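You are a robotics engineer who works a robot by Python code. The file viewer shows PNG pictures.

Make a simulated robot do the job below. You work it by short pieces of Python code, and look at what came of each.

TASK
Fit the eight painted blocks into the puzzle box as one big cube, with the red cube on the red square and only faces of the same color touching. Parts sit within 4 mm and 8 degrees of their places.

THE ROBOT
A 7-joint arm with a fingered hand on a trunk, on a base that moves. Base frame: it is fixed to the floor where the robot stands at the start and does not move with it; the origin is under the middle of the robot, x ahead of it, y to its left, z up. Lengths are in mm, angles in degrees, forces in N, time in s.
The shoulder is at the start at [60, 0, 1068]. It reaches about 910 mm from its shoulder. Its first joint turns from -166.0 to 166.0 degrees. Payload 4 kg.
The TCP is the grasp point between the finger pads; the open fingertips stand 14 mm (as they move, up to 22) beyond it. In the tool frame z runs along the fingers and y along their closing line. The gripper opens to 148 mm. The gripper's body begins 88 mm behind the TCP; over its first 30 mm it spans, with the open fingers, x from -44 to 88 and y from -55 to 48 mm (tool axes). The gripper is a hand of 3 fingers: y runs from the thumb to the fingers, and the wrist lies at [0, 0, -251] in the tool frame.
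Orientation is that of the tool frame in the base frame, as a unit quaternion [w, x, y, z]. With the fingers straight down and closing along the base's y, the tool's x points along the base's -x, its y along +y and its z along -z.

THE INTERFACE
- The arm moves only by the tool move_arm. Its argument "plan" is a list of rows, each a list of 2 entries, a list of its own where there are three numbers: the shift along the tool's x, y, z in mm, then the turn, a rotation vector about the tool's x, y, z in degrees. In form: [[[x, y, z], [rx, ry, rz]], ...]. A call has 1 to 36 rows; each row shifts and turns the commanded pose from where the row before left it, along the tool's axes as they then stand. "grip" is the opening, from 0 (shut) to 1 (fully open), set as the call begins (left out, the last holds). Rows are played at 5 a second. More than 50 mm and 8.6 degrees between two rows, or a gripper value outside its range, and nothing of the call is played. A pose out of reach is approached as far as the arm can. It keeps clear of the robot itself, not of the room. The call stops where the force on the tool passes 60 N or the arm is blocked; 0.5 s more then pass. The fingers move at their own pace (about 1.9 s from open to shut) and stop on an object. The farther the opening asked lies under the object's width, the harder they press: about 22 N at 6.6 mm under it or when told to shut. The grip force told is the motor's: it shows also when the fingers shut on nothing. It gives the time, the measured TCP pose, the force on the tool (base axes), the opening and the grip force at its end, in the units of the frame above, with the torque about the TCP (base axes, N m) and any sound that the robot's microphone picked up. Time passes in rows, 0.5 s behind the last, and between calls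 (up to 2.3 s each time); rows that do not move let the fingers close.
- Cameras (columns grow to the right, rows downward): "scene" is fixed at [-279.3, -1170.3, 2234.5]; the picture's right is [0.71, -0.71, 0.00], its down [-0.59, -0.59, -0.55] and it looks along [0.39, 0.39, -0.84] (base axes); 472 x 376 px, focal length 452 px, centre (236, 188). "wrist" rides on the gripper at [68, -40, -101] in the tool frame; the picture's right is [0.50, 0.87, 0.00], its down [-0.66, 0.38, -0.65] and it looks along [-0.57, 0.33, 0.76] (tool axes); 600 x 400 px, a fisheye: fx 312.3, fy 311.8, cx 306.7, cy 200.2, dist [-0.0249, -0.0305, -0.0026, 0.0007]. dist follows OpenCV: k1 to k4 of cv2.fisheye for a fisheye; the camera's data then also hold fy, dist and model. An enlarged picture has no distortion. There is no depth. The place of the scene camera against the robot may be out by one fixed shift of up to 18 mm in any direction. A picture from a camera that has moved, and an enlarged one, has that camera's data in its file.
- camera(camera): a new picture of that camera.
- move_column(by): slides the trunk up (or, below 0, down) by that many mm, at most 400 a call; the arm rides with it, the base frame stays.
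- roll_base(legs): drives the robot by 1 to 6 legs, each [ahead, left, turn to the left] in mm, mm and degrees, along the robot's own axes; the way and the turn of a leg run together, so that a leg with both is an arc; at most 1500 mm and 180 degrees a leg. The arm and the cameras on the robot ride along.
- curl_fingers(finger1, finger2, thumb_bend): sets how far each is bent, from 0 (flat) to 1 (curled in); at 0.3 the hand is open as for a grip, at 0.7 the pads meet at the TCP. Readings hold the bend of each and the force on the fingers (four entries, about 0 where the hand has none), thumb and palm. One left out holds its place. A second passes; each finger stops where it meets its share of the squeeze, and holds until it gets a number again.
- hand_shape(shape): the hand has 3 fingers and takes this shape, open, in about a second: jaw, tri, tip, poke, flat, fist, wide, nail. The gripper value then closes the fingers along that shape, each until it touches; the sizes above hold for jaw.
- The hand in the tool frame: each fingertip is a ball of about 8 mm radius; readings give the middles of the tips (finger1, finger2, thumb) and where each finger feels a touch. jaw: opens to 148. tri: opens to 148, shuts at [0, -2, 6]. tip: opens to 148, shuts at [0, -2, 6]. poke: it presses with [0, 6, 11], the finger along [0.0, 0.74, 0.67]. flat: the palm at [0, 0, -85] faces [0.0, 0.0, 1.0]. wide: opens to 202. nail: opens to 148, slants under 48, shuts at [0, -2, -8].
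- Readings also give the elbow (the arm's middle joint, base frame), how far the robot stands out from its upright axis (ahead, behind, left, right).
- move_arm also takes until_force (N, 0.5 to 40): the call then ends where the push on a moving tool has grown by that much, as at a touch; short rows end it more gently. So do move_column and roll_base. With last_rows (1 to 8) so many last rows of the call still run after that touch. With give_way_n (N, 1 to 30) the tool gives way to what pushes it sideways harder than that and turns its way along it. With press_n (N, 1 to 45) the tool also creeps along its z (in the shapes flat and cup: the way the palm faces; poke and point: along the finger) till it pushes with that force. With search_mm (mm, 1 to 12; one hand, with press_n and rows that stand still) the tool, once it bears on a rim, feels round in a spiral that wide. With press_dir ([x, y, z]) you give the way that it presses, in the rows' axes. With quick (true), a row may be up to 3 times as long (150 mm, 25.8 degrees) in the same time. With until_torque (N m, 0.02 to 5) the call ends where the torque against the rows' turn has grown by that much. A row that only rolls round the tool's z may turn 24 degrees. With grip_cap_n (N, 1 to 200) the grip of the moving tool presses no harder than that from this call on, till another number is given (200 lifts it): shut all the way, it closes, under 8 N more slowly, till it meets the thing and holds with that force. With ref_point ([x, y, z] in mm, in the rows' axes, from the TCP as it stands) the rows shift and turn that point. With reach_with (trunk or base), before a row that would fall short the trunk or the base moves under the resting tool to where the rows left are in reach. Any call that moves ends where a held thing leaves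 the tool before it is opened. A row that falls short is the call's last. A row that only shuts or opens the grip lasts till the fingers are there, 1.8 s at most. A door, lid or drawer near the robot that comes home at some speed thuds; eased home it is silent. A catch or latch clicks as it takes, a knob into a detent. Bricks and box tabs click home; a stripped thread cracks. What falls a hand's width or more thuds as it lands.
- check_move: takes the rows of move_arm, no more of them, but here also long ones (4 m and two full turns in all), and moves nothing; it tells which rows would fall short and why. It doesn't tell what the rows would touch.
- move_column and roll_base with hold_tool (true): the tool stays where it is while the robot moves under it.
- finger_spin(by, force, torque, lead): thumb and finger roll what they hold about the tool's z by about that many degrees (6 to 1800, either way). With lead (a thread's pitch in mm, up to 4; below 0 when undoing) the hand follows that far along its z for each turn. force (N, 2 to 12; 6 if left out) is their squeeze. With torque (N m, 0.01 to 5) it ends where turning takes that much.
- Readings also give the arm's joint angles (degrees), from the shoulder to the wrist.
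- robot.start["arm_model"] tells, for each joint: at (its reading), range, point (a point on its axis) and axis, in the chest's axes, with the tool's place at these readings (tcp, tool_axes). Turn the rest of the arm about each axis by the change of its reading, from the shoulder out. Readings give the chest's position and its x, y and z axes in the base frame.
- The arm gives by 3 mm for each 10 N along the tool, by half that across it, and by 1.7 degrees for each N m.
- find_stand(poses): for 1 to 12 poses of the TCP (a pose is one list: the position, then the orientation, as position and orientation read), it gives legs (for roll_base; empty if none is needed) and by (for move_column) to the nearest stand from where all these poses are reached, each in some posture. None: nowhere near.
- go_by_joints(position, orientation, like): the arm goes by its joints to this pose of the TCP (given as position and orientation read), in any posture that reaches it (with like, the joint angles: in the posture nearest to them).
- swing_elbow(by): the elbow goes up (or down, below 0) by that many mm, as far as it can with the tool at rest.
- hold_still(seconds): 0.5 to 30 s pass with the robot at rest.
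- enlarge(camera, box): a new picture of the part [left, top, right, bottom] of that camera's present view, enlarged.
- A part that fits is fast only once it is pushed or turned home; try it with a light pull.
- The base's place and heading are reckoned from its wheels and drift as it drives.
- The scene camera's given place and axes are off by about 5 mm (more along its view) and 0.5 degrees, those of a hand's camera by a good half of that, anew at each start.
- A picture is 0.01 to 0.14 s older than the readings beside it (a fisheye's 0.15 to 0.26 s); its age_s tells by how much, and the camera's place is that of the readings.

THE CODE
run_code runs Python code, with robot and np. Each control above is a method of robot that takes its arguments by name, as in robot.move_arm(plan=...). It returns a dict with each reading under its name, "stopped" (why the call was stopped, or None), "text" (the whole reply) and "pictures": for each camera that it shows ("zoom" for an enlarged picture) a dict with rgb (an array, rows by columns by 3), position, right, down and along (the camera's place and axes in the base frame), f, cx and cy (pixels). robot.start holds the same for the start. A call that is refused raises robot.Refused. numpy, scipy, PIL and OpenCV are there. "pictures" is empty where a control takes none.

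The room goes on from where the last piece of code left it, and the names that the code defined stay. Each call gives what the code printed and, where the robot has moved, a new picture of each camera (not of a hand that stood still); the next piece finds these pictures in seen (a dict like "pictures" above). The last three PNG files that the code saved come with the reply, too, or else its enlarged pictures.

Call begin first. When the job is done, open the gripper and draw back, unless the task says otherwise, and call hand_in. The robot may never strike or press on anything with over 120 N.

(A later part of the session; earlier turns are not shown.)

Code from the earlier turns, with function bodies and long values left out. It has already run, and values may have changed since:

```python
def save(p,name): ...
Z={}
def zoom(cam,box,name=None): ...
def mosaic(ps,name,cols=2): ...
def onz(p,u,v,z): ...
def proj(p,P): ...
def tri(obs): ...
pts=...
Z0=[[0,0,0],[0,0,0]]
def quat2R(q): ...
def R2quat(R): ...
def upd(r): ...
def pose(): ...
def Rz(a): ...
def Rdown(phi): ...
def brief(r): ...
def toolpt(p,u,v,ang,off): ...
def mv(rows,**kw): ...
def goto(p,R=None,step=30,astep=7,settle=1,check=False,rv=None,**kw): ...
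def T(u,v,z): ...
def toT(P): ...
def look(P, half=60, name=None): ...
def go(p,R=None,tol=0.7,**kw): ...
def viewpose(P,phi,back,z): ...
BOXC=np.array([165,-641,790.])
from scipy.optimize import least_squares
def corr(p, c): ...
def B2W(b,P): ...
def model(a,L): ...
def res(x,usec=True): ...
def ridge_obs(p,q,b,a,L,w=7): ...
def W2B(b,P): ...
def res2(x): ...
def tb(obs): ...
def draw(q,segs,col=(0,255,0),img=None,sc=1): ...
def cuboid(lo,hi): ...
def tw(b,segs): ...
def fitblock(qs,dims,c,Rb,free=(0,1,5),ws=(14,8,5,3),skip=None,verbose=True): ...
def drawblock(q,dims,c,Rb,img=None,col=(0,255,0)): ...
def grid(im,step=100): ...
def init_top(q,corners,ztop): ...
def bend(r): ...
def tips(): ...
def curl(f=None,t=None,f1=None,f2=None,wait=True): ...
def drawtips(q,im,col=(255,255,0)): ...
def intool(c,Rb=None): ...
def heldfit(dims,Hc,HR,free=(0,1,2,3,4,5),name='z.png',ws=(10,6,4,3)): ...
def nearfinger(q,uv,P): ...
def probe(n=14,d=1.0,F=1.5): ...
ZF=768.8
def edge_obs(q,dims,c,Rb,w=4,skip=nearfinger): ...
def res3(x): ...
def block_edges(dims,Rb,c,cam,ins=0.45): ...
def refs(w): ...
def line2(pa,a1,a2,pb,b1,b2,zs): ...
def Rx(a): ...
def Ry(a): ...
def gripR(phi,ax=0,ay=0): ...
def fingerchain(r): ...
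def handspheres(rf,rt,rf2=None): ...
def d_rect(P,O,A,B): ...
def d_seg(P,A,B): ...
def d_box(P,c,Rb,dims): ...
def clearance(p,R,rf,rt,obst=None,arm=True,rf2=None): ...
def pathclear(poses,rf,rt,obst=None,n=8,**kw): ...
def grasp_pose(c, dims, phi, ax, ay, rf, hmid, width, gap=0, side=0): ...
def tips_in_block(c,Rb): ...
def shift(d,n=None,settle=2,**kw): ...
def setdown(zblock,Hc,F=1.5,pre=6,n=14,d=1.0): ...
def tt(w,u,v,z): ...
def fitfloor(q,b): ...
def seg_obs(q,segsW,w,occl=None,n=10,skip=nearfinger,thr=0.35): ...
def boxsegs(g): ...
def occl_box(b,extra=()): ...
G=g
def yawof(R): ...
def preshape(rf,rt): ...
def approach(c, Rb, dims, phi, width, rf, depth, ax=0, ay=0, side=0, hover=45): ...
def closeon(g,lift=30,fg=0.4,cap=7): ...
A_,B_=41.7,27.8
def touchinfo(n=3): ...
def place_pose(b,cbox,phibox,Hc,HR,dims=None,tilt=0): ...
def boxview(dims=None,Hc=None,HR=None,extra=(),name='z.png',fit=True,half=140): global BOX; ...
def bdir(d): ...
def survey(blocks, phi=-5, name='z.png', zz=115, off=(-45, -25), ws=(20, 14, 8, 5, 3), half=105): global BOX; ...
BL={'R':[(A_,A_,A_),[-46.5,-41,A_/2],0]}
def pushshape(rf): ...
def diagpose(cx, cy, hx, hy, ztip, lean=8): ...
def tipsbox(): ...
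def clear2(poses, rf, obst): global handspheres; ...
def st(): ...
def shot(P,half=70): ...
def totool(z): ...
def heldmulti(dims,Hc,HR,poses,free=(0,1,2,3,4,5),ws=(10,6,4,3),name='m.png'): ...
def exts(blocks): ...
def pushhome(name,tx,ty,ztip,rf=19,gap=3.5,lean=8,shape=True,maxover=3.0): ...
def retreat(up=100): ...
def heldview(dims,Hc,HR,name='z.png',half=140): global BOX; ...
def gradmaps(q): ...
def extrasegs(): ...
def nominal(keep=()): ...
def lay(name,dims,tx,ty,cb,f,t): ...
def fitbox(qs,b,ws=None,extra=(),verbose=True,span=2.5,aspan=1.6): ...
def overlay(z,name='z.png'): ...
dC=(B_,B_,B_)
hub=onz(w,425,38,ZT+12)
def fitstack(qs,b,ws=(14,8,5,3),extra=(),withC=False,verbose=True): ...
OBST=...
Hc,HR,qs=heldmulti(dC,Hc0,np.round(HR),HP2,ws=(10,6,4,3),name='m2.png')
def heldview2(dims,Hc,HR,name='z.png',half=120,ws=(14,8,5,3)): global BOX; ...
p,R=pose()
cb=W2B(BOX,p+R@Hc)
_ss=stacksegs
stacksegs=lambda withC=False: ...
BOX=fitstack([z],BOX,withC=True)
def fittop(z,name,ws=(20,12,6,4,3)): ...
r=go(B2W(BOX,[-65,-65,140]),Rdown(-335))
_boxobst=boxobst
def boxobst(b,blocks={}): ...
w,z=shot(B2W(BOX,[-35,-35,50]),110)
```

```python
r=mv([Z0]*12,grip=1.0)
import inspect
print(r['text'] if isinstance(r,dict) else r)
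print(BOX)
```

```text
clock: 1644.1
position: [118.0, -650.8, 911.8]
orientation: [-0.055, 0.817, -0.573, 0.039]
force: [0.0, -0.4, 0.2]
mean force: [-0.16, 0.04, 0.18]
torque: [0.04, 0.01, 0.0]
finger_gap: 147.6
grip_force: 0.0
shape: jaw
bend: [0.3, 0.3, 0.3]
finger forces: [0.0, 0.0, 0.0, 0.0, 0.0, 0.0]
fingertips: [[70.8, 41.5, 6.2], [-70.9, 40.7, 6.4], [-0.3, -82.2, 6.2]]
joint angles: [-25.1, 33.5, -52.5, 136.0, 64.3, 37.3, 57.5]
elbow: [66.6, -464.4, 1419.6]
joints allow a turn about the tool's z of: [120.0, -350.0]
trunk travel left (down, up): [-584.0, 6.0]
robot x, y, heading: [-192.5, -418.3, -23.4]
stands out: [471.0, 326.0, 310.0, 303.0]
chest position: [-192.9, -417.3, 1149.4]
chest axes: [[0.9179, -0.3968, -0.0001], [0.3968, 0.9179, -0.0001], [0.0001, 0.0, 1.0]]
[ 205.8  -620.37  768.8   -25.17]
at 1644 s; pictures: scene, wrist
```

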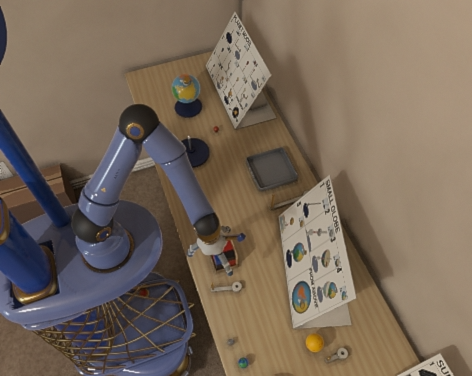

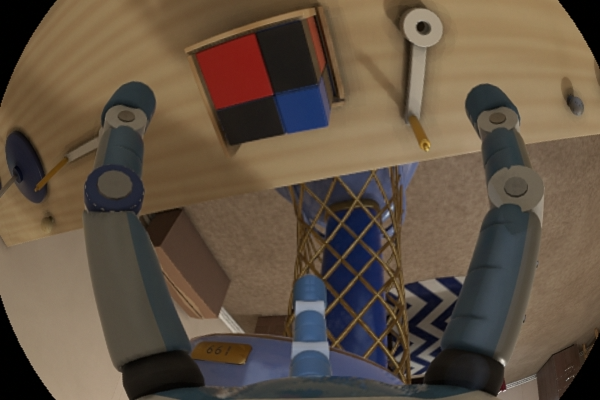

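```python
r=go(B2W(BOX,[-45,-45,155]),Rdown(-280)); print(r['stopped'],r['joint angles'] if 'joint angles' in r else '')
r=go(B2W(BOX,[-45,-45,155]),Rdown(-220)); print(r['stopped'],r.get('joint angles'))
w0,z0=shot(B2W(BOX,[-35,-35,50]),90)
r=go(B2W(BOX,[-40,-40,140]),Rdown(-100)); print(r['stopped'],r.get('joint angles'))
w,z=shot(B2W(BOX,[-35,-35,50]),90)
b=fitstack([z],BOX,withC=True)
BOX=b
for n in ('F','L1','L2','C'): fittop(z,n)
for k,v in BL.items(): print(k,np.round(v[0],1),np.round(v[1],1),round(v[2],1))
mosaic([z0,z],'z0.png')
im=overlay(z)
```

```text
None [-30.1, 32.4, -48.6, 129.3, 43.0, 36.1, 25.7]
None [-17.7, 26.7, -33.5, 129.5, 28.5, 30.7, -21.0]
None [9.1, 25.8, -2.0, 129.0, 2.2, 24.7, -116.4]
stack fit [ 205.18 -619.91  768.8   -25.75] 80 0.5
F [-20.2  -19.53   0.28]
L1 [-54.74 -19.7   -0.06]
L2 [-20.03 -54.64   0.29]
C [-54.66 -54.79   0.32]
R [41.7 41.7 41.7] [-19.7 -19.7  20.9] 0
P1 [27.8 41.7 41.7] [-54.4 -19.7  20.9] 0
P2 [41.7 27.8 41.7] [-19.7 -54.4  20.9] 0
Q1 [27.8 27.8 41.7] [-54.4 -54.4  20.9] 0
F [41.7 41.7 27.8] [-20.2 -19.5  55.6] 0.3
L1 [27.8 41.7 27.8] [-54.7 -19.7  55.6] -0.1
L2 [41.7 27.8 27.8] [-20.  -54.6  55.6] 0.3
C [27.8 27.8 27.8] [-54.7 -54.8  55.6] 0.3
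at 1658 s; pictures: scene, wrist, z0.png, z.png
```

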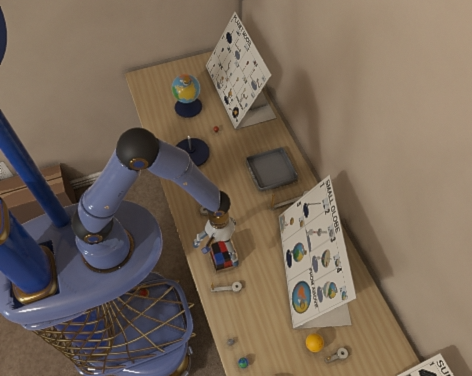

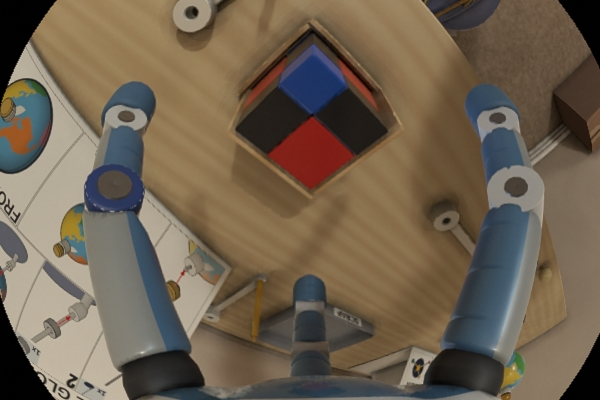

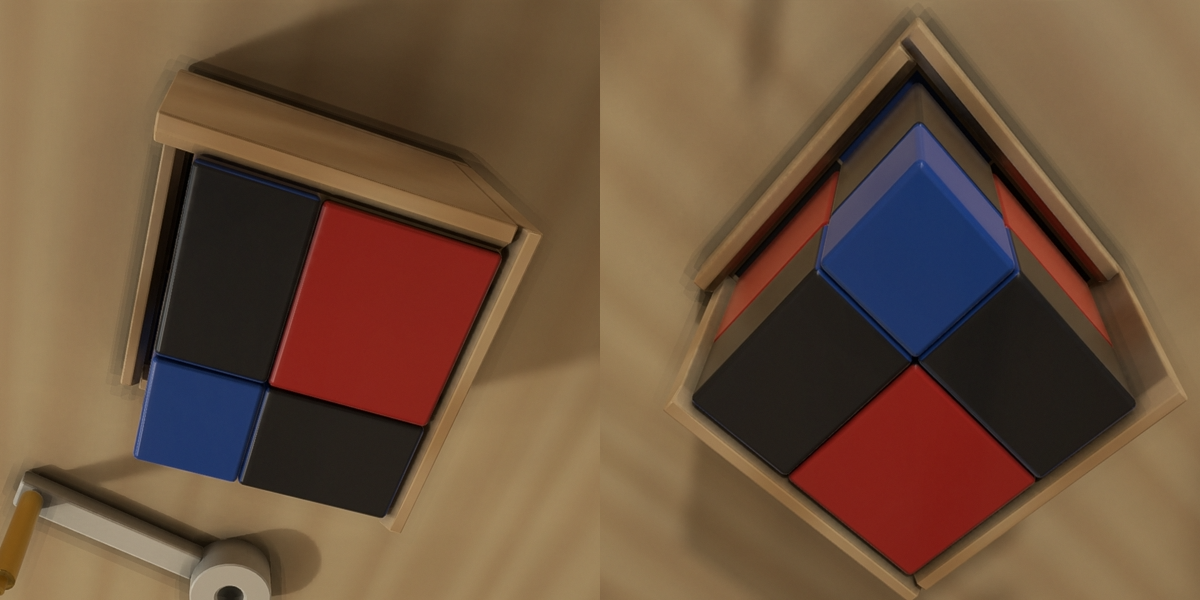

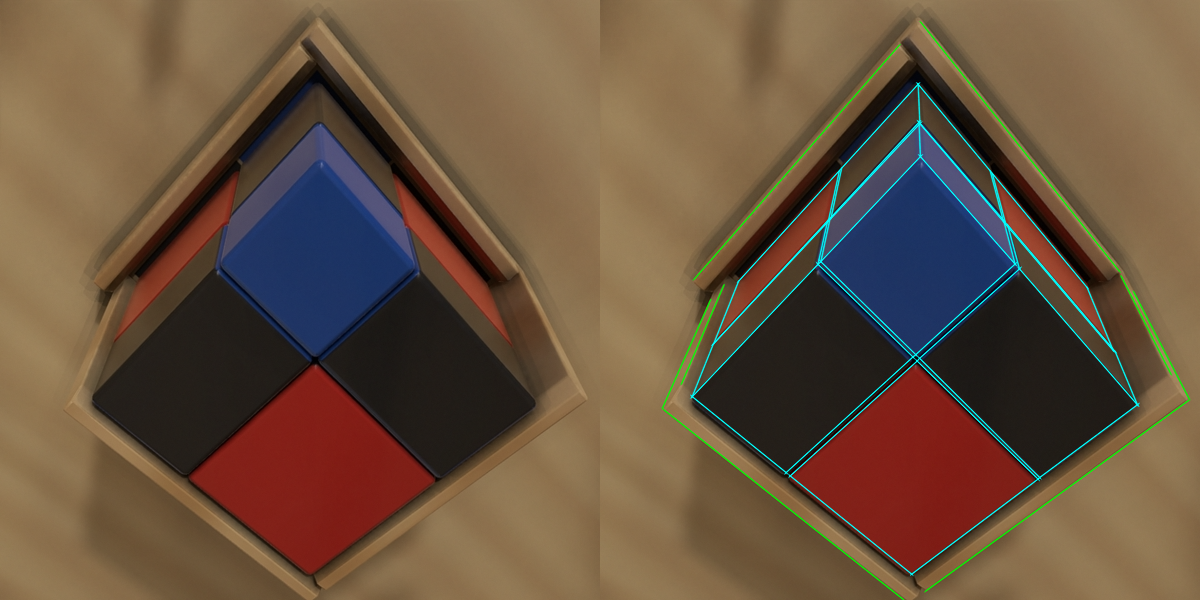

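```python
r=go(B2W(BOX,[-40,-40,200]),Rdown(-100)); print(r['stopped'])
names=[k for k,v in globals().items() if not k.startswith('_')]
print([k for k in names if callable(globals()[k])])
for k in names:
    v=globals()[k]
    if not callable(v) and isinstance(v,(np.ndarray,list,tuple,float,dict)):
        try:
            if isinstance(v,dict): print(k,'dict',list(v.keys())[:8]); continue
            a=np.array(v,float)
            if a.size<=8: print(k,np.round(a,1).tolist())
        except Exception: pass
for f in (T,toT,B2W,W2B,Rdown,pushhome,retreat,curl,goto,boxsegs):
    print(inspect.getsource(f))
print(G)
```

```text
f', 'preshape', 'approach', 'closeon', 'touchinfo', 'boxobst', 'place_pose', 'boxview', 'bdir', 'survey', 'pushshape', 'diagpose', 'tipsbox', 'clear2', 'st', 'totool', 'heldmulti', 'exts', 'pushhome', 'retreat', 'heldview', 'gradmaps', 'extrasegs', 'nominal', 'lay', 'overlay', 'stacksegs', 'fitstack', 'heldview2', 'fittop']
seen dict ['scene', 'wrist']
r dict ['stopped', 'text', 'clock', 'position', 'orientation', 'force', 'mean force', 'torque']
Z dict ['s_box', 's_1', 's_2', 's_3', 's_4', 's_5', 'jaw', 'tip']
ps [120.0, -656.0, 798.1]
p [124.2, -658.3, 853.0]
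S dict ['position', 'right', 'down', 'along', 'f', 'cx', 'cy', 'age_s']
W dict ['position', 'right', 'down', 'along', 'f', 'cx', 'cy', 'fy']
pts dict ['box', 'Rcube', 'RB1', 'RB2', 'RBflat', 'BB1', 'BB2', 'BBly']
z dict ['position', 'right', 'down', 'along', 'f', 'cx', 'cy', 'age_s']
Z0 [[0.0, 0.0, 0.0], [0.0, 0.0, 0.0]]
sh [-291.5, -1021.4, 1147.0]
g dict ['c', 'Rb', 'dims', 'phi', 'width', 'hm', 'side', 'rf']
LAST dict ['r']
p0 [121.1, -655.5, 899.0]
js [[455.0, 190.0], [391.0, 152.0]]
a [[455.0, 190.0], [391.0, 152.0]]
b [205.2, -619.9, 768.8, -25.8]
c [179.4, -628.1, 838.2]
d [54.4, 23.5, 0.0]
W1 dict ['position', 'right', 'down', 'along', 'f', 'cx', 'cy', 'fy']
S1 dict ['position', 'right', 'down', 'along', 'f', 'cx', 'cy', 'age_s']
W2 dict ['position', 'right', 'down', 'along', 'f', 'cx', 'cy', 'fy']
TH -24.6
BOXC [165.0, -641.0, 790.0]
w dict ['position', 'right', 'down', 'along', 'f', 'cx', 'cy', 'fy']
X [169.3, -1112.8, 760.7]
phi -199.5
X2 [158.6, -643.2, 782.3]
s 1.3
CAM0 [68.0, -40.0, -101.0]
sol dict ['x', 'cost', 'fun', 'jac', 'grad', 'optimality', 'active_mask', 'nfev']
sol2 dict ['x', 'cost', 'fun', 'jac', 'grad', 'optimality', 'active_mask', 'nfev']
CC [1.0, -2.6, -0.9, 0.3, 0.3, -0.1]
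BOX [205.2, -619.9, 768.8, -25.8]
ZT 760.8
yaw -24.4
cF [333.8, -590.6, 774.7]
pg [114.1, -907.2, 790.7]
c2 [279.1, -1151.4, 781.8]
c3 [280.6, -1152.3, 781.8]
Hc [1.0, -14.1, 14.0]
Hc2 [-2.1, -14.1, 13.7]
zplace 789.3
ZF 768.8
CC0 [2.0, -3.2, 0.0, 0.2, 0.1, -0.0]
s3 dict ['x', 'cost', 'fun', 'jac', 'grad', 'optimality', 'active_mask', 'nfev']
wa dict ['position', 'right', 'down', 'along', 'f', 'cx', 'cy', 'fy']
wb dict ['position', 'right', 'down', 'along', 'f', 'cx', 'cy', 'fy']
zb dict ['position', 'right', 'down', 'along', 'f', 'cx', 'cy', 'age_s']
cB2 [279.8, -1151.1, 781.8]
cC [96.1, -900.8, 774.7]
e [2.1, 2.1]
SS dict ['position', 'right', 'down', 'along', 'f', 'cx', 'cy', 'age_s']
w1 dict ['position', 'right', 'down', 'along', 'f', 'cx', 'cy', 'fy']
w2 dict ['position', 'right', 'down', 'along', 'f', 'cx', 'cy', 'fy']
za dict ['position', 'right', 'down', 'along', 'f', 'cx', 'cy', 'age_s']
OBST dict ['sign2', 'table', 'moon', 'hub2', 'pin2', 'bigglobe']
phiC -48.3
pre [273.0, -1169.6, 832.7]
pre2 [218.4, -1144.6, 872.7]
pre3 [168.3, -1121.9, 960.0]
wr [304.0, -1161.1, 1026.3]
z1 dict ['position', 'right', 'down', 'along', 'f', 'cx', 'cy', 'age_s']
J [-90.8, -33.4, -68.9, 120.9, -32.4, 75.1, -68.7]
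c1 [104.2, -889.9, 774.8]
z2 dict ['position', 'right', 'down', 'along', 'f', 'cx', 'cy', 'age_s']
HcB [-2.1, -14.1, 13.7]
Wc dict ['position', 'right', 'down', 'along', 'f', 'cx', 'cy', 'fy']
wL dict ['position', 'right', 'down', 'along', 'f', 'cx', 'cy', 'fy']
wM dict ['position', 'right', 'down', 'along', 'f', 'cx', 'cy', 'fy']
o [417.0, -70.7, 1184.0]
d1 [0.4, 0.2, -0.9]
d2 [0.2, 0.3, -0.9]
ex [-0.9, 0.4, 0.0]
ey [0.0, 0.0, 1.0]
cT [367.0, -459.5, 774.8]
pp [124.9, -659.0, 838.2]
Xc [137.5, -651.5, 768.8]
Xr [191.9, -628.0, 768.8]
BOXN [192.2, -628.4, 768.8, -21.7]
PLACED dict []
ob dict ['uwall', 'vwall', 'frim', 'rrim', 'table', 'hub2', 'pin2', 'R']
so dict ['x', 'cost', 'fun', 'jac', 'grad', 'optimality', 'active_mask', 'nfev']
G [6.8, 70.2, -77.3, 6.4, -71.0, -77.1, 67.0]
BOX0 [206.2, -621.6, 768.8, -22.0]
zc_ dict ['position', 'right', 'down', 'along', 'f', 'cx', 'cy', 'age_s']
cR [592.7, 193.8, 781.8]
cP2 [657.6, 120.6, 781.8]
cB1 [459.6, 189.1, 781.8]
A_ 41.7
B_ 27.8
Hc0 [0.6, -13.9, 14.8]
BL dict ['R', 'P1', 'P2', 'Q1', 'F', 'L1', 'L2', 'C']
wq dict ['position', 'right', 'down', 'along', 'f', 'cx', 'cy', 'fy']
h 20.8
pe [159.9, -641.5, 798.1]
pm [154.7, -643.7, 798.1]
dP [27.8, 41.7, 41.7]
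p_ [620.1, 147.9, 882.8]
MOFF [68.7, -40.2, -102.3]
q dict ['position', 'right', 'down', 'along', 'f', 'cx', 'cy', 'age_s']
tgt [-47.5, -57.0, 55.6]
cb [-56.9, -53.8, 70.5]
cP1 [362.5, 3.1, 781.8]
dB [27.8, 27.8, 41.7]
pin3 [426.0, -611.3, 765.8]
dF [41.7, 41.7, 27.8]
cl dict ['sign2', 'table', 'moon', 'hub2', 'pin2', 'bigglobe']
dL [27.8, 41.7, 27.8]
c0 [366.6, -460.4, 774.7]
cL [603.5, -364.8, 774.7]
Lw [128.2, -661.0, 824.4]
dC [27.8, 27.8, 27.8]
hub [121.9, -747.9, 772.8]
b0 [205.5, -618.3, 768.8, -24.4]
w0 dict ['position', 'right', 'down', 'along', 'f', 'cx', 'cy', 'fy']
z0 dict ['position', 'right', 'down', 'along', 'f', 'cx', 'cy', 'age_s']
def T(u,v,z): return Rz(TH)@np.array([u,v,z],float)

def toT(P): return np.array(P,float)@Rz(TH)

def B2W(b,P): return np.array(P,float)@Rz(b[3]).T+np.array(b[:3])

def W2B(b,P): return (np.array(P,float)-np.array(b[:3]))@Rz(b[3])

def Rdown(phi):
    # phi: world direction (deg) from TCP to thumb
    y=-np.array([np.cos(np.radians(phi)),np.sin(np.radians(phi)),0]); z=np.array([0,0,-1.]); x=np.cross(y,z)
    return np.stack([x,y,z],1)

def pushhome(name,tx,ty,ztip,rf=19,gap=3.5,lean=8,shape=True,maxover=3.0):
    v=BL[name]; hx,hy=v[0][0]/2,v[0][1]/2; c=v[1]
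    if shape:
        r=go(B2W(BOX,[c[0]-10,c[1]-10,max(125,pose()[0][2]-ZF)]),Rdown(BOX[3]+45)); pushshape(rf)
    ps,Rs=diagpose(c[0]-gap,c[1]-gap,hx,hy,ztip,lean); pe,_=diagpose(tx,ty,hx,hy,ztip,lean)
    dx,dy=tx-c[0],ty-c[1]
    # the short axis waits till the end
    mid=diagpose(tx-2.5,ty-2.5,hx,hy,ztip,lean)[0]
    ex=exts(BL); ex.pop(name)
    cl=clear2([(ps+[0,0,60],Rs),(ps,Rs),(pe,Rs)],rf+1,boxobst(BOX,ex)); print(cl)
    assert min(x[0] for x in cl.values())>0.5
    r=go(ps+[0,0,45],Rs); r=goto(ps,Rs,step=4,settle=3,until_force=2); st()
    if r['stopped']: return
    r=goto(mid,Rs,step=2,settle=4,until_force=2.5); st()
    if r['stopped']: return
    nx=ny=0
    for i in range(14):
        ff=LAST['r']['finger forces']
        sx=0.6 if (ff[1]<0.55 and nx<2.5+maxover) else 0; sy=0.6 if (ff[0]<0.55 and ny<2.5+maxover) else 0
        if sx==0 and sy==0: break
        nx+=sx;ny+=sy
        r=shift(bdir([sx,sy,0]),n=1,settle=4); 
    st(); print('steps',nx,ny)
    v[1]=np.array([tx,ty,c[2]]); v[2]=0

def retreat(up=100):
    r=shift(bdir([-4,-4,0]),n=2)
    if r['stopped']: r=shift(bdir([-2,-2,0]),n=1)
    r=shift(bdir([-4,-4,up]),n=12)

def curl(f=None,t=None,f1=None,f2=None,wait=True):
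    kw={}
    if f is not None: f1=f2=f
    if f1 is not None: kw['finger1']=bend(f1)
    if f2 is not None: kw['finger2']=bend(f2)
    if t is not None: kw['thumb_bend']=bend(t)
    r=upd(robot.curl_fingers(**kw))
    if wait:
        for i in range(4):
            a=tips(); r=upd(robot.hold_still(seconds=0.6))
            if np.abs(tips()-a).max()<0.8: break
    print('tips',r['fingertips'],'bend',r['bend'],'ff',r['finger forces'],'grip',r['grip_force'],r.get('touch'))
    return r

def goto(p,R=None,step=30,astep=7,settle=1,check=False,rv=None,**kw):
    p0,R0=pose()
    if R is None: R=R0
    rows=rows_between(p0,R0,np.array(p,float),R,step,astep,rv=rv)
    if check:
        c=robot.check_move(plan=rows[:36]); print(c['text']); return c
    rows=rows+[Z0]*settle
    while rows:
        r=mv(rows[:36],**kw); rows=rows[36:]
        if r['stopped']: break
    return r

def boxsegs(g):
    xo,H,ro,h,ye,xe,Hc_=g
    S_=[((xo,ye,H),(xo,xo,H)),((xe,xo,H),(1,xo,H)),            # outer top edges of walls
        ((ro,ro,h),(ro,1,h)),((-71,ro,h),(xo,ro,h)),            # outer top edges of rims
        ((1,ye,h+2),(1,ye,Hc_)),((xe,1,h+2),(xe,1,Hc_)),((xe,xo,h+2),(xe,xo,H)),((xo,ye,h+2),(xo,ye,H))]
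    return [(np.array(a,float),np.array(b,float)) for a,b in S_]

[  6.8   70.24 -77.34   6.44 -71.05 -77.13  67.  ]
at 1661 s; pictures: scene, wrist
```

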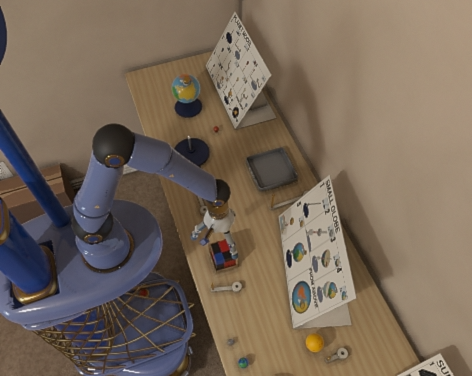

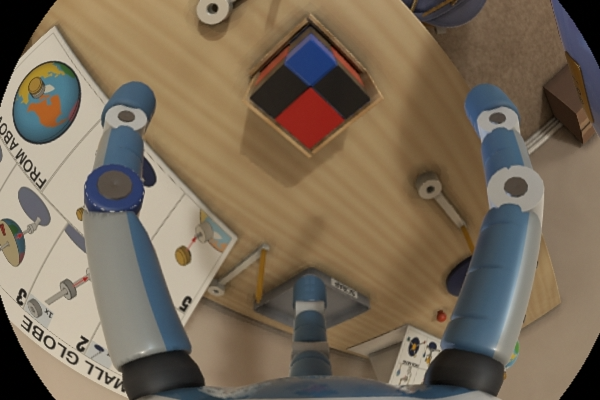

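```python
from PIL import Image
import cv2
now=seen['scene']
def up(q,box,k):
    x0,y0,x1,y1=box
    return cv2.resize(np.ascontiguousarray(q['rgb'][y0:y1,x0:x1]),None,fx=k,fy=k,interpolation=cv2.INTER_CUBIC)
S0=robot.start['pictures']['scene']
im=np.concatenate([up(S0,(110,0,472,376),2),up(now,(110,0,472,376),2)],1); Image.fromarray(im).save('cmp.png')
im=np.concatenate([up(S0,(180,190,300,310),6),up(now,(180,190,300,310),6)],1); Image.fromarray(im).save('cmp2.png')
print(pts, Z.keys(), BOXC)
print([k for k in names if callable(globals()[k])])
```

```text
{'box': (233, 240, 755), 'Rcube': (170, 76, 770), 'RB1': (157, 125, 770), 'RB2': (195, 77, 770), 'RBflat': (245, 340, 775), 'BB1': (148, 92, 770), 'BB2': (363, 343, 770), 'BBly': (258, 144, 765), 'Bcube': (389, 330, 765), 'globebase': (188, 107, 750), 'pole': (191, 153, 750), 'corner': (125, 72, 750), 'edge': (228, 376, 750), 'back': (417, 358, 750), 'back2': (215, 50, 750), 'tray': (272, 168, 760), 'sign1a': (237, 128, 750), 'sign1b': (205, 66, 750), 'sign2a': (292, 328, 750), 'sign2b': (278, 216, 750)} dict_keys(['s_box', 's_1', 's_2', 's_3', 's_4', 's_5', 'jaw', 'tip', 'nail', 'w_box0', 's_rob', 'c0', 's_box2', 'sz']) [ 165. -641.  790.]
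['save', 'zoom', 'mosaic', 'zc', 'Rot', 'ray', 'onz', 'proj', 'tri', 'topview', 'T', 'pic', 'quat2R', 'R2quat', 'upd', 'pose', 'Rz', 'Rdown', 'rows_between', 'brief', 'toolpt', 'mv', 'goto', 'toT', 'look', 'go', 'viewpose', 'least_squares', 'map_coordinates', 'gaussian_filter', 'corr', 'B2W', 'model', 'res', 'ridge_obs', 'W2B', 'res2', 'tb', 'draw', 'cuboid', 'tw', 'shot', 'block_edges', 'fitblock', 'drawblock', 'grid', 'init_top', 'bend', 'tips', 'curl', 'drawtips', 'intool', 'heldfit', 'nearfinger', 'probe', 'edge_obs', 'res3', 'refs', 'line2', 'Rx', 'Ry', 'gripR', 'fingerchain', 'handspheres', 'd_rect', 'd_seg', 'd_box', 'clearance', 'pathclear', 'grasp_pose', 'tips_in_block', 'shift', 'setdown', 'tt', 'fitfloor', 'seg_obs', 'boxsegs', 'occl_box', 'f', 'fitbox', 'yawof', 'preshape', 'approach', 'closeon', 'touchinfo', 'boxobst', 'place_pose', 'boxview', 'bdir', 'survey', 'pushshape', 'diagpose', 'tipsbox', 'clear2', 'st', 'totool', 'heldmulti', 'exts', 'pushhome', 'retreat', 'heldview', 'gradmaps', 'extrasegs', 'nominal', 'lay', 'overlay', 'stacksegs', 'fitstack', 'heldview2', 'fittop']
at 1661 s; pictures: cmp.png, cmp2.png
```

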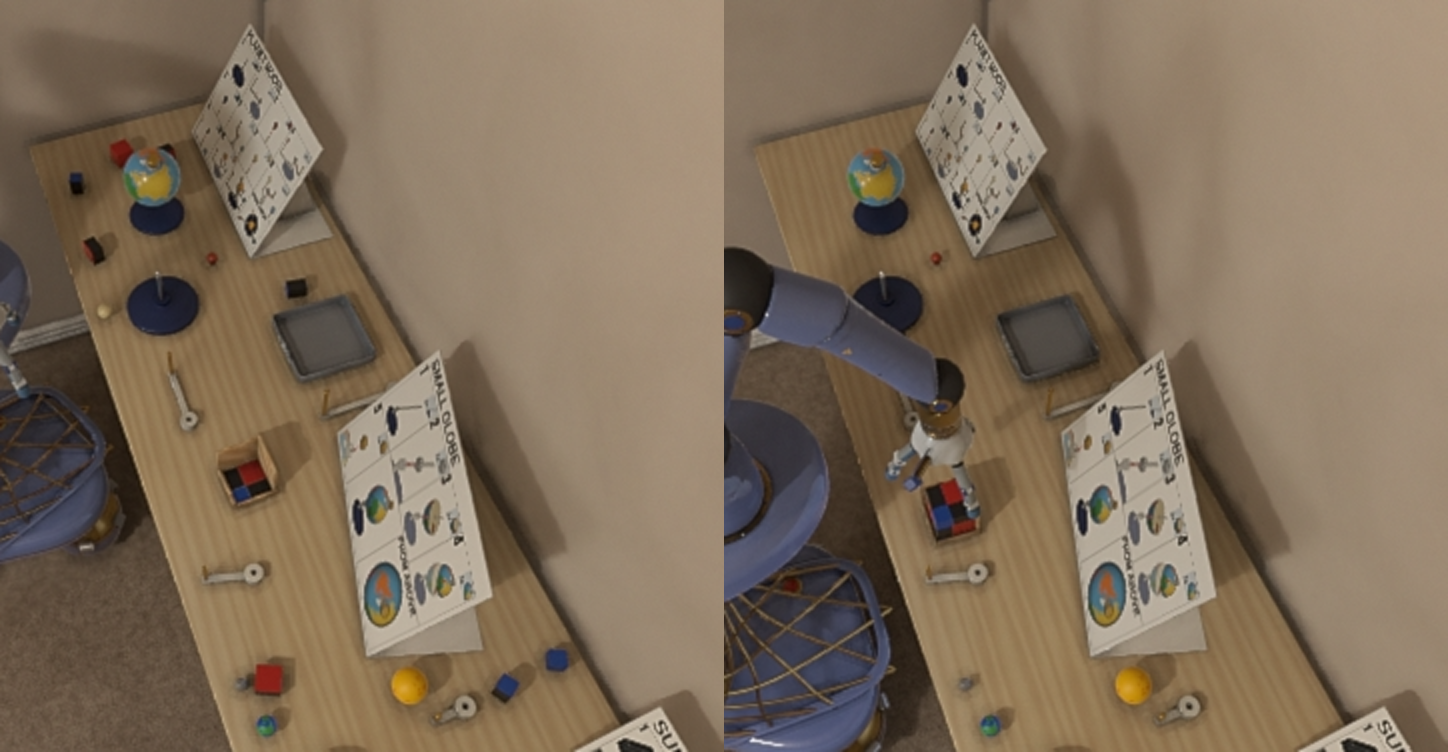

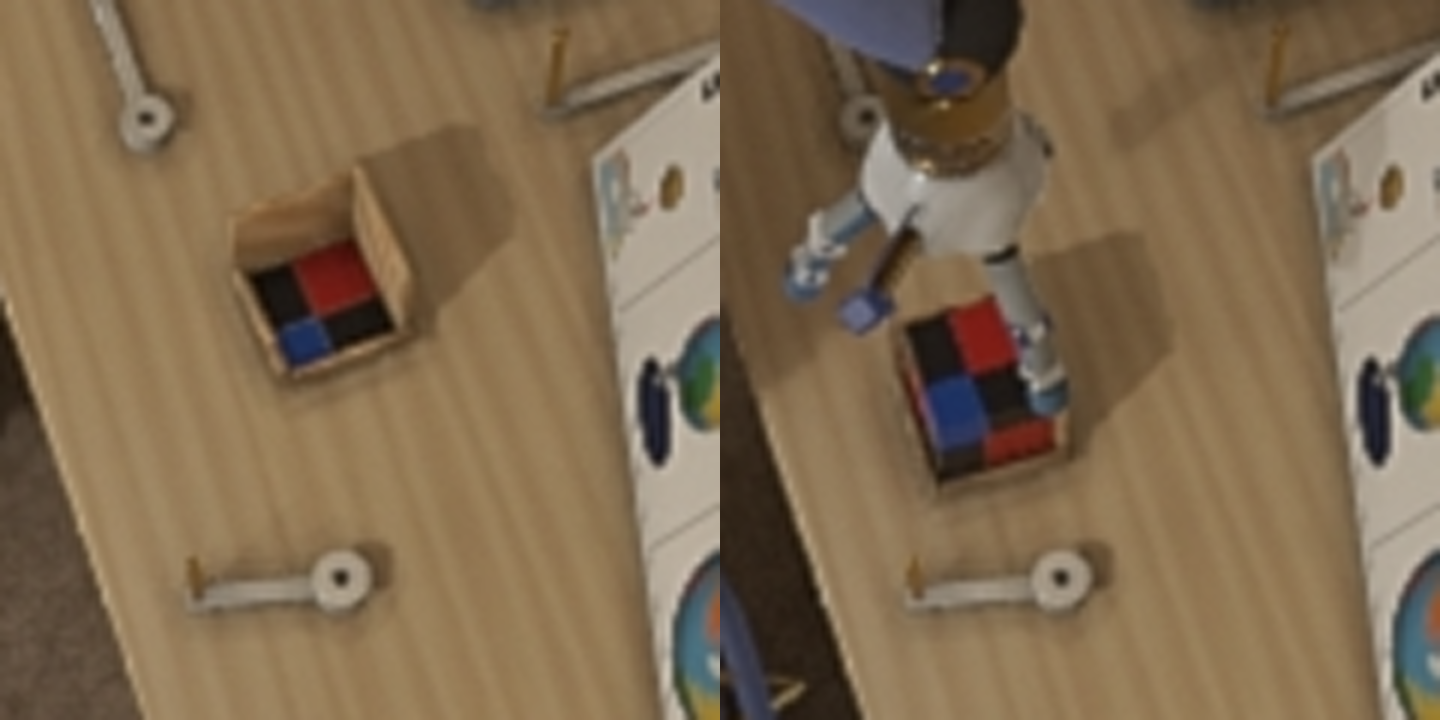

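```python
r=go(B2W(BOX,[-10,20,230]),Rdown(-100)); print(r['stopped'])
zs=zoom('scene',[195,212,273,290])
for k in ('s_box','s_box2','sz'): print(k,Z[k]['rgb'].shape,Z[k]['f'],Z[k]['along'])
print(zs['rgb'].shape)
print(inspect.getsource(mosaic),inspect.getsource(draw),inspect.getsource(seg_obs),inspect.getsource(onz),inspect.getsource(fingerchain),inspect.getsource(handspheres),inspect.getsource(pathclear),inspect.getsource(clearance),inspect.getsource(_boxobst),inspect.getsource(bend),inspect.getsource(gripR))
mosaic([Z['s_box'],Z['s_box2'],zs],'m.png')
```

```text
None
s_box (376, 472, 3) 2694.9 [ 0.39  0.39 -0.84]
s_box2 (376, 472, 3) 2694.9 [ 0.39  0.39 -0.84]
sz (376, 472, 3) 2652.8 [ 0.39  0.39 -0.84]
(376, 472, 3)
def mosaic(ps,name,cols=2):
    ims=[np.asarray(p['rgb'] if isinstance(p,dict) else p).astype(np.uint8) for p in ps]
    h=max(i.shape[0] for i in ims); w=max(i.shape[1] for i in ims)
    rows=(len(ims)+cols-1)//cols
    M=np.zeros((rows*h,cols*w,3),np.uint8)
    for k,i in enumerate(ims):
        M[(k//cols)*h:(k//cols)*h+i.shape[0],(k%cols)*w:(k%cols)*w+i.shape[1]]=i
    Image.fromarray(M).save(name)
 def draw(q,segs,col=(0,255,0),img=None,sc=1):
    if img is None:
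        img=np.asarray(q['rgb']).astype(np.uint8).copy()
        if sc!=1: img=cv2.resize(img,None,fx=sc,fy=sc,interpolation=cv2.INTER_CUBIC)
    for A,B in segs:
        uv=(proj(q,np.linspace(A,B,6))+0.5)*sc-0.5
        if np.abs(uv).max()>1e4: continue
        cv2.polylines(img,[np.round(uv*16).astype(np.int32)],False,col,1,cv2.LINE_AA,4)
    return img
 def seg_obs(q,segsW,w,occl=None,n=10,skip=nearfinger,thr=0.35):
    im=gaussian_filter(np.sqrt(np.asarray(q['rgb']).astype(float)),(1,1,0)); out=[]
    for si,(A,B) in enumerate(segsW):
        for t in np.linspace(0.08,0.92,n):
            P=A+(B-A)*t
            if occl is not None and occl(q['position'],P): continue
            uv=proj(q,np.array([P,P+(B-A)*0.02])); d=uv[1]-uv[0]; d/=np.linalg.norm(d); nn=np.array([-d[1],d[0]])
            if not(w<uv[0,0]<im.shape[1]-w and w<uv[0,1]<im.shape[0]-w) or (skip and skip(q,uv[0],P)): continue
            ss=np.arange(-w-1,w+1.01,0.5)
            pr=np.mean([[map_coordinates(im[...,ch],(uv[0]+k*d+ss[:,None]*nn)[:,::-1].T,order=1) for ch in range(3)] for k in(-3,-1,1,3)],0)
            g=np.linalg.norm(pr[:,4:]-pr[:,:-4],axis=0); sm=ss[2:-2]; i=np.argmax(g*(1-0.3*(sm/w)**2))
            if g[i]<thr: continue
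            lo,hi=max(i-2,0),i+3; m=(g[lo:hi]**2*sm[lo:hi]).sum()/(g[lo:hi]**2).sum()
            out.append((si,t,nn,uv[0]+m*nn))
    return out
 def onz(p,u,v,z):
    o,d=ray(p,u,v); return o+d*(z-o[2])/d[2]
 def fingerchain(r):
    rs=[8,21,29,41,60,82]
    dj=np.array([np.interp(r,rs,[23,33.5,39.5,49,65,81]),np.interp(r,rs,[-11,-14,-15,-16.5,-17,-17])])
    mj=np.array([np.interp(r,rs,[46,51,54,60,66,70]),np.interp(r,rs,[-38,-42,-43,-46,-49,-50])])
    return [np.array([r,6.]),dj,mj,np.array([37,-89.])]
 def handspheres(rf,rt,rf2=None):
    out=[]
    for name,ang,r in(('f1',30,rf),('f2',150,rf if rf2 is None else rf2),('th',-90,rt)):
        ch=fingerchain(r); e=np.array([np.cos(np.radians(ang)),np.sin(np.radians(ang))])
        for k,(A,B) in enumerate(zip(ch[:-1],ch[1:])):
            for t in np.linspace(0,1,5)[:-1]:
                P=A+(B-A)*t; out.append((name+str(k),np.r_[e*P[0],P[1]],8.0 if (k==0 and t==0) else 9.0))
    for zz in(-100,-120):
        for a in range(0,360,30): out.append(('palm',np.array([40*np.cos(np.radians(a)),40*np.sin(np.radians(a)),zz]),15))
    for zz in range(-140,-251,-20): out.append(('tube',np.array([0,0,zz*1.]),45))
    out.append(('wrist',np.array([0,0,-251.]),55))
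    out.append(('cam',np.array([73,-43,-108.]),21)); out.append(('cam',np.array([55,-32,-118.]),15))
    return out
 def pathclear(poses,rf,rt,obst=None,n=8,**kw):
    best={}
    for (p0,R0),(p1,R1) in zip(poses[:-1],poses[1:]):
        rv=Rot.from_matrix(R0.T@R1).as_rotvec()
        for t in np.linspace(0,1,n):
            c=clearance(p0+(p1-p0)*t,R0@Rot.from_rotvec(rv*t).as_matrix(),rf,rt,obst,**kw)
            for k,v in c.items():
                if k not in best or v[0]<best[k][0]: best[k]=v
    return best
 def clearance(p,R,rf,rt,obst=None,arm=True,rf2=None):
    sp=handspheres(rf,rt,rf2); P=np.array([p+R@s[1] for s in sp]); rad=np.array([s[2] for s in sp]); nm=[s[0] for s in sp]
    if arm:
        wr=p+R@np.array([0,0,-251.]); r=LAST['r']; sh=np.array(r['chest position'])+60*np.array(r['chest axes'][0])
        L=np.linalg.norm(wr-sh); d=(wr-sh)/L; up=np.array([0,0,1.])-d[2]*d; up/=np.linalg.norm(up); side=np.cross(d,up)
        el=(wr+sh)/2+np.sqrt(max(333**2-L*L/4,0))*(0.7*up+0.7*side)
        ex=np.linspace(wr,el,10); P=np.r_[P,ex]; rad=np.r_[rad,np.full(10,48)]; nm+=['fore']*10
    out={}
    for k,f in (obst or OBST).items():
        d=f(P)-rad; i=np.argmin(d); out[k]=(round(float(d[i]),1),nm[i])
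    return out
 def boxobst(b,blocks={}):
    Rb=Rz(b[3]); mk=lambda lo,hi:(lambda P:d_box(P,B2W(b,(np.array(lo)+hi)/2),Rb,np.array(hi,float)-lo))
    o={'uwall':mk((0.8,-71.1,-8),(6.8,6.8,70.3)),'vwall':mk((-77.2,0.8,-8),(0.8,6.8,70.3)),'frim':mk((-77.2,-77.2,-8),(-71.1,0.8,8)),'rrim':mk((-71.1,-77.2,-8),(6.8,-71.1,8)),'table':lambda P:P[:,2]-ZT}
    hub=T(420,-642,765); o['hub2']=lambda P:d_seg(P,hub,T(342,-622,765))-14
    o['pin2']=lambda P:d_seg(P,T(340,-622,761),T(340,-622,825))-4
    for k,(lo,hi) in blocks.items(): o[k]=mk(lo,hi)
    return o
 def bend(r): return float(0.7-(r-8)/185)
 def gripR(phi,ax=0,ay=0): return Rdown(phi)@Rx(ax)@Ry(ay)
at 1664 s; pictures: scene, wrist, m.png
```

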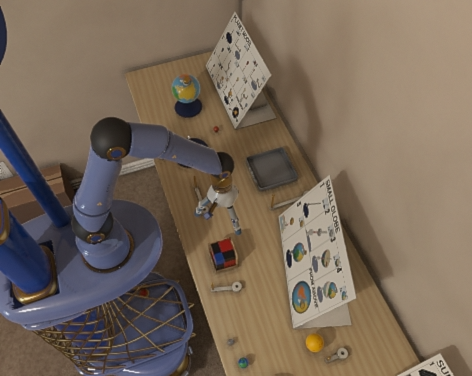

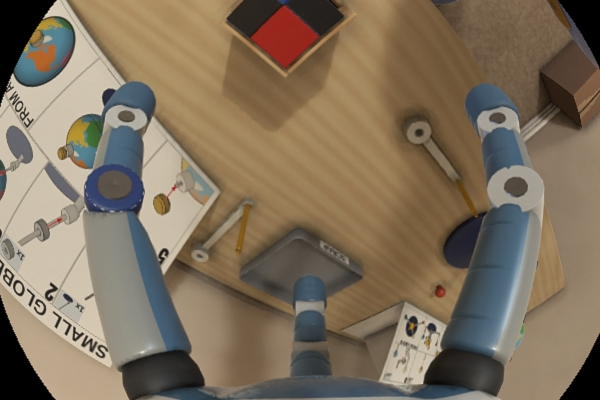

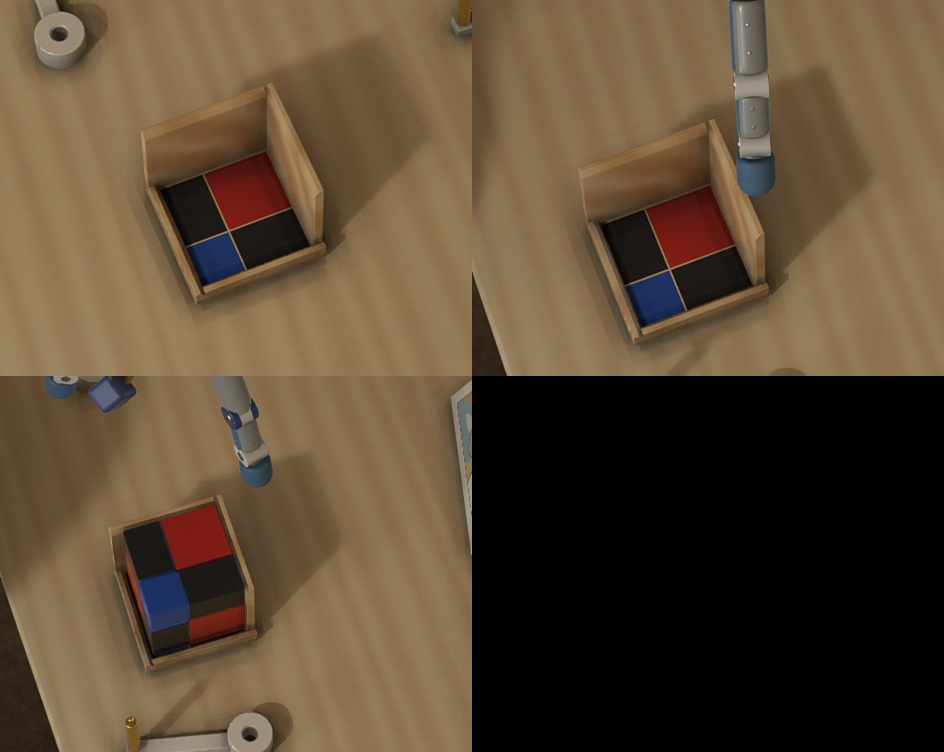

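```python
def scenebox(q,uv_open):
    X=onz(q,*uv_open,ZF+6.4); yaw=-23.
    o=X-Rz(yaw)@np.array([-77.3,-77.3,6.4]); b=np.array([o[0],o[1],ZF,yaw])
    S0=boxsegs(G)
    for w_ in (8,5,3,2):
        ob=seg_obs(q,tw(b,S0),w_,None,skip=None,thr=0.35)
        def f(x):
            S_=tw([x[0],x[1],ZF,x[2]],S0); return np.array([(proj(q,S_[si][0]+(S_[si][1]-S_[si][0])*t)[0]-U)@nn for si,t,nn,U in ob])
        so=least_squares(f,b[[0,1,3]],loss='cauchy',f_scale=1); b=np.array([so.x[0],so.x[1],ZF,so.x[2]])
    return b,draw(q,tw(b,S0),sc=1)
bs,i1=scenebox(Z['s_box'],(196,293)); bp,i2=scenebox(Z['s_box2'],(636-472,334)); bn,i3=scenebox(zs,(146,662-376))
cen=lambda b:B2W(b,[-35.3,-35.3,0])[:2]
for b in (bs,bp,bn): print(b,cen(b))
print('start-now',cen(bs)-cen(bn),np.linalg.norm(cen(bs)-cen(bn)),'post-now',cen(bp)-cen(bn),'start-post',np.linalg.norm(cen(bs)-cen(bp)))
print('in box axes',np.r_[cen(bs)-cen(bn),0]@Rz(bn[3]),np.r_[cen(bp)-cen(bn),0]@Rz(bn[3]))
mosaic([i1,i2,i3],'m.png')
ex=exts(BL); obst=boxobst(BOX,ex)
def rimpose(rf,lean,ztip,gap=0):
    R=gripR(BOX[3]+45,lean,0); t1=np.array([rf*.866,rf*.5,6]); t2=t1*[-1,1,1]
    f1=Rz(BOX[3]).T@R@t1; f2=Rz(BOX[3]).T@R@t2
    pb=np.array([-77.3-gap-8-f2[0],-77.3-gap-8-f1[1],ztip-(f1[2]+f2[2])/2])
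    return B2W(BOX,pb),R,pb+f1,pb+f2
for rf in (35,42,50):
  for lean in (0,8,16):
    p_,R_,f1,f2=rimpose(rf,lean,4)
    c=clearance(p_,R_,rf,110,obst,arm=False)
    print(rf,lean,f1.round(1),f2.round(1),{k:v for k,v in c.items() if v[0]<14})
```

```text
[ 276.46 -628.73  768.8   -22.85] [ 230.23 -647.55]
[ 196.16 -653.65  768.8   -22.69] [ 149.97 -672.6 ]
[ 203.98 -655.22  768.8   -28.31] [ 156.16 -669.56]
start-now [74.07 22.01] 77.27091659879322 post-now [-6.19 -3.03] start-post 84.07188820075353
in box axes [54.78 54.5   0.  ] [-4.01 -5.6   0.  ]
35 0 [-42.4 -85.3   4. ] [-85.3 -42.4   4. ] {'uwall': (-12.0, 'th1'), 'vwall': (-8.1, 'th1'), 'frim': (0.1, 'f20'), 'rrim': (0.1, 'f10'), 'table': (4.0, 'f10'), 'R': (-6.9, 'th1'), 'P1': (9.1, 'f20'), 'P2': (9.1, 'f10'), 'Q1': (9.0, 'f20'), 'F': (-11.6, 'th2')}
35 8 [-42.4 -85.3   4. ] [-85.3 -42.4   4. ] {'uwall': (-11.0, 'th1'), 'vwall': (-8.3, 'th1'), 'frim': (0.1, 'f20'), 'rrim': (0.1, 'f10'), 'table': (4.0, 'f10'), 'R': (-6.6, 'th1'), 'P1': (9.1, 'f20'), 'P2': (9.1, 'f10'), 'Q1': (9.0, 'f10'), 'F': (-14.7, 'th1')}
35 16 [-42.4 -85.3   4. ] [-85.3 -42.4   4. ] {'uwall': (-11.1, 'th0'), 'vwall': (-6.8, 'th1'), 'frim': (0.1, 'f20'), 'rrim': (0.1, 'f10'), 'table': (4.0, 'f10'), 'R': (0.4, 'th0'), 'P1': (9.1, 'f20'), 'P2': (9.1, 'f10'), 'Q1': (9.0, 'f10'), 'F': (-14.5, 'th1')}
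42 0 [-33.9 -85.3   4. ] [-85.3 -33.9   4. ] {'uwall': (-11.0, 'th2'), 'vwall': (-7.1, 'th2'), 'frim': (0.1, 'f20'), 'rrim': (0.1, 'f10'), 'table': (4.0, 'f10'), 'R': (1.8, 'th1'), 'P1': (9.0, 'f20'), 'P2': (9.0, 'f10'), 'Q1': (10.3, 'f10'), 'F': (-8.8, 'th2')}
42 8 [-33.9 -85.3   4. ] [-85.3 -33.9   4. ] {'uwall': (-11.7, 'th1'), 'vwall': (-8.4, 'th1'), 'frim': (0.1, 'f20'), 'rrim': (0.1, 'f10'), 'table': (4.0, 'f10'), 'R': (1.7, 'th1'), 'P1': (9.0, 'f20'), 'P2': (9.0, 'f10'), 'Q1': (10.3, 'f10'), 'F': (-8.3, 'th1')}
42 16 [-33.9 -85.3   4. ] [-85.3 -33.9   4. ] {'uwall': (-10.5, 'th1'), 'vwall': (-8.0, 'th1'), 'frim': (0.1, 'f20'), 'rrim': (0.1, 'f10'), 'table': (4.0, 'f10'), 'R': (4.8, 'th1'), 'P1': (9.0, 'f20'), 'P2': (9.0, 'f10'), 'Q1': (10.3, 'f10'), 'F': (-9.9, 'th1')}
50 0 [-24.1 -85.3   4. ] [-85.3 -24.1   4. ] {'uwall': (-9.1, 'th2'), 'vwall': (-3.1, 'th2'), 'frim': (0.1, 'f20'), 'rrim': (0.1, 'f10'), 'table': (4.0, 'f10'), 'R': (12.3, 'th1'), 'P1': (9.0, 'f20'), 'P2': (9.0, 'f10'), 'F': (-1.0, 'th2'), 'L1': (9.7, 'f22'), 'L2': (9.8, 'f12')}
50 8 [-24.1 -85.3   4. ] [-85.3 -24.1   4. ] {'uwall': (-6.6, 'th2'), 'vwall': (-3.0, 'th2'), 'frim': (0.1, 'f20'), 'rrim': (0.1, 'f10'), 'table': (4.0, 'f10'), 'R': (11.4, 'th1'), 'P1': (9.0, 'f20'), 'P2': (9.0, 'f10'), 'F': (-0.8, 'th2')}
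50 16 [-24.1 -85.3   4. ] [-85.3 -24.1   4. ] {'uwall': (-9.6, 'th1'), 'vwall': (-3.9, 'th1'), 'frim': (0.1, 'f20'), 'rrim': (0.1, 'f10'), 'table': (4.0, 'f10'), 'R': (12.5, 'th1'), 'P1': (9.0, 'f20'), 'P2': (9.0, 'f10'), 'F': (-2.0, 'th1')}
at 1664 s; pictures: m.png
```

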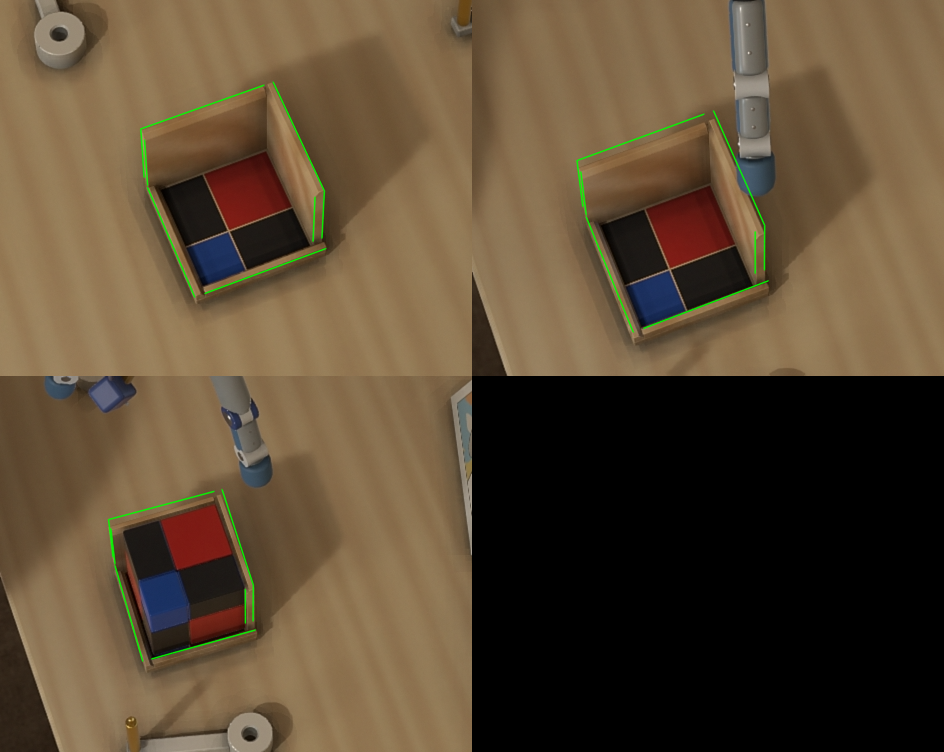

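```python
def rimpose2(rf,ztip,gap=0,t=None):
    R=Rdown(BOX[3]+225-360)
    t1=np.array([rf*.866,rf*.5,6]) if t is None else t[0]; t2=t1*[-1,1,1] if t is None else t[1]
    f1=Rz(BOX[3]).T@R@t1; f2=Rz(BOX[3]).T@R@t2
    fx,fy=(f1,f2) if f1[0]<f2[0] else (f2,f1)   # fx touches the -x rim
    pb=np.array([-77.3-gap-8-fx[0],-77.3-gap-8-fy[1],ztip-(f1[2]+f2[2])/2])
    return B2W(BOX,pb),R,pb+f1,pb+f2
for rf in (42,48,55):
    p_,R_,f1,f2=rimpose2(rf,3.5); ps_=rimpose2(rf,3.5,5)[0]
    c=pathclear([(ps_+[0,0,110],R_),(ps_,R_),(p_,R_)],rf,82,obst,arm=False)
    print(rf,p_.round(1),f1.round(1),f2.round(1),{k:v for k,v in c.items() if v[0]<30})
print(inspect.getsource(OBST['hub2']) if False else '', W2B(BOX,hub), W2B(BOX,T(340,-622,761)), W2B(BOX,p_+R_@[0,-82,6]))
p_,R_,f1,f2=rimpose2(48,3.5,5)
r=go(p_+[0,0,125],R_); print(r['stopped'],r['joint angles'])
curl(f=48)
goto(p_,R_,check=True)
w,z=shot(B2W(BOX,[-35,-35,40]),90)
b=fitstack([z],BOX,withC=True); im=overlay(z)
```

```text
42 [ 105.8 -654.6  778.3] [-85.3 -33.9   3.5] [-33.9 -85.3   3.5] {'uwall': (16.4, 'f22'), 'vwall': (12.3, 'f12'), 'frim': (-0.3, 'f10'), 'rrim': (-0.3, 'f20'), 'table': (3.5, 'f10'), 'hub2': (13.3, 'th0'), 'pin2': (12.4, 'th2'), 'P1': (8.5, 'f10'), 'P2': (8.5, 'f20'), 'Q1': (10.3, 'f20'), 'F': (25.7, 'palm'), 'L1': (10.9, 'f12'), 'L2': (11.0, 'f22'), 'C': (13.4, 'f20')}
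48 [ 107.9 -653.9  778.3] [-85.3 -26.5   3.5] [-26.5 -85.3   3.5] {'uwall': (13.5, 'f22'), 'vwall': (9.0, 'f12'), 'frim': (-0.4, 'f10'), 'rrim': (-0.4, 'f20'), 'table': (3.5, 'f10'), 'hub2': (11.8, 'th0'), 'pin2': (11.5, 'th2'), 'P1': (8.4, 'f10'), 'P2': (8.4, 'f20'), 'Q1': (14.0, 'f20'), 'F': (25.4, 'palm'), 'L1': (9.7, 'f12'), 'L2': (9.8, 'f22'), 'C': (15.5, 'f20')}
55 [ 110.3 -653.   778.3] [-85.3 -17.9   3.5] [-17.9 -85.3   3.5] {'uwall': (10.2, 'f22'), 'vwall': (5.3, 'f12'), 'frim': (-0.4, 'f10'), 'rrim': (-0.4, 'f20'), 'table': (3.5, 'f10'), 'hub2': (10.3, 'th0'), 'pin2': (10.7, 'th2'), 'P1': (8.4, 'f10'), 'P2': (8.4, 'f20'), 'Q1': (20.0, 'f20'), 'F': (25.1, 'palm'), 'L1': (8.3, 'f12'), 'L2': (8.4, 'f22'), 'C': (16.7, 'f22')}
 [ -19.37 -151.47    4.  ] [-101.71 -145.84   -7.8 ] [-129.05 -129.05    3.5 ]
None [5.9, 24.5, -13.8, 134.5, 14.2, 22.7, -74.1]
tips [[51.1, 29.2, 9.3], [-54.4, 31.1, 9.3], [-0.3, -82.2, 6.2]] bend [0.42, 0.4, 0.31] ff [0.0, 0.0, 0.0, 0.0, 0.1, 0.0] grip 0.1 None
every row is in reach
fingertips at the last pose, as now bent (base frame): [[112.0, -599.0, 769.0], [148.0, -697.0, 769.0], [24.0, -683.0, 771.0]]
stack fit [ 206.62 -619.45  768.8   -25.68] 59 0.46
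at 1673 s; pictures: scene, wrist, z.png
```

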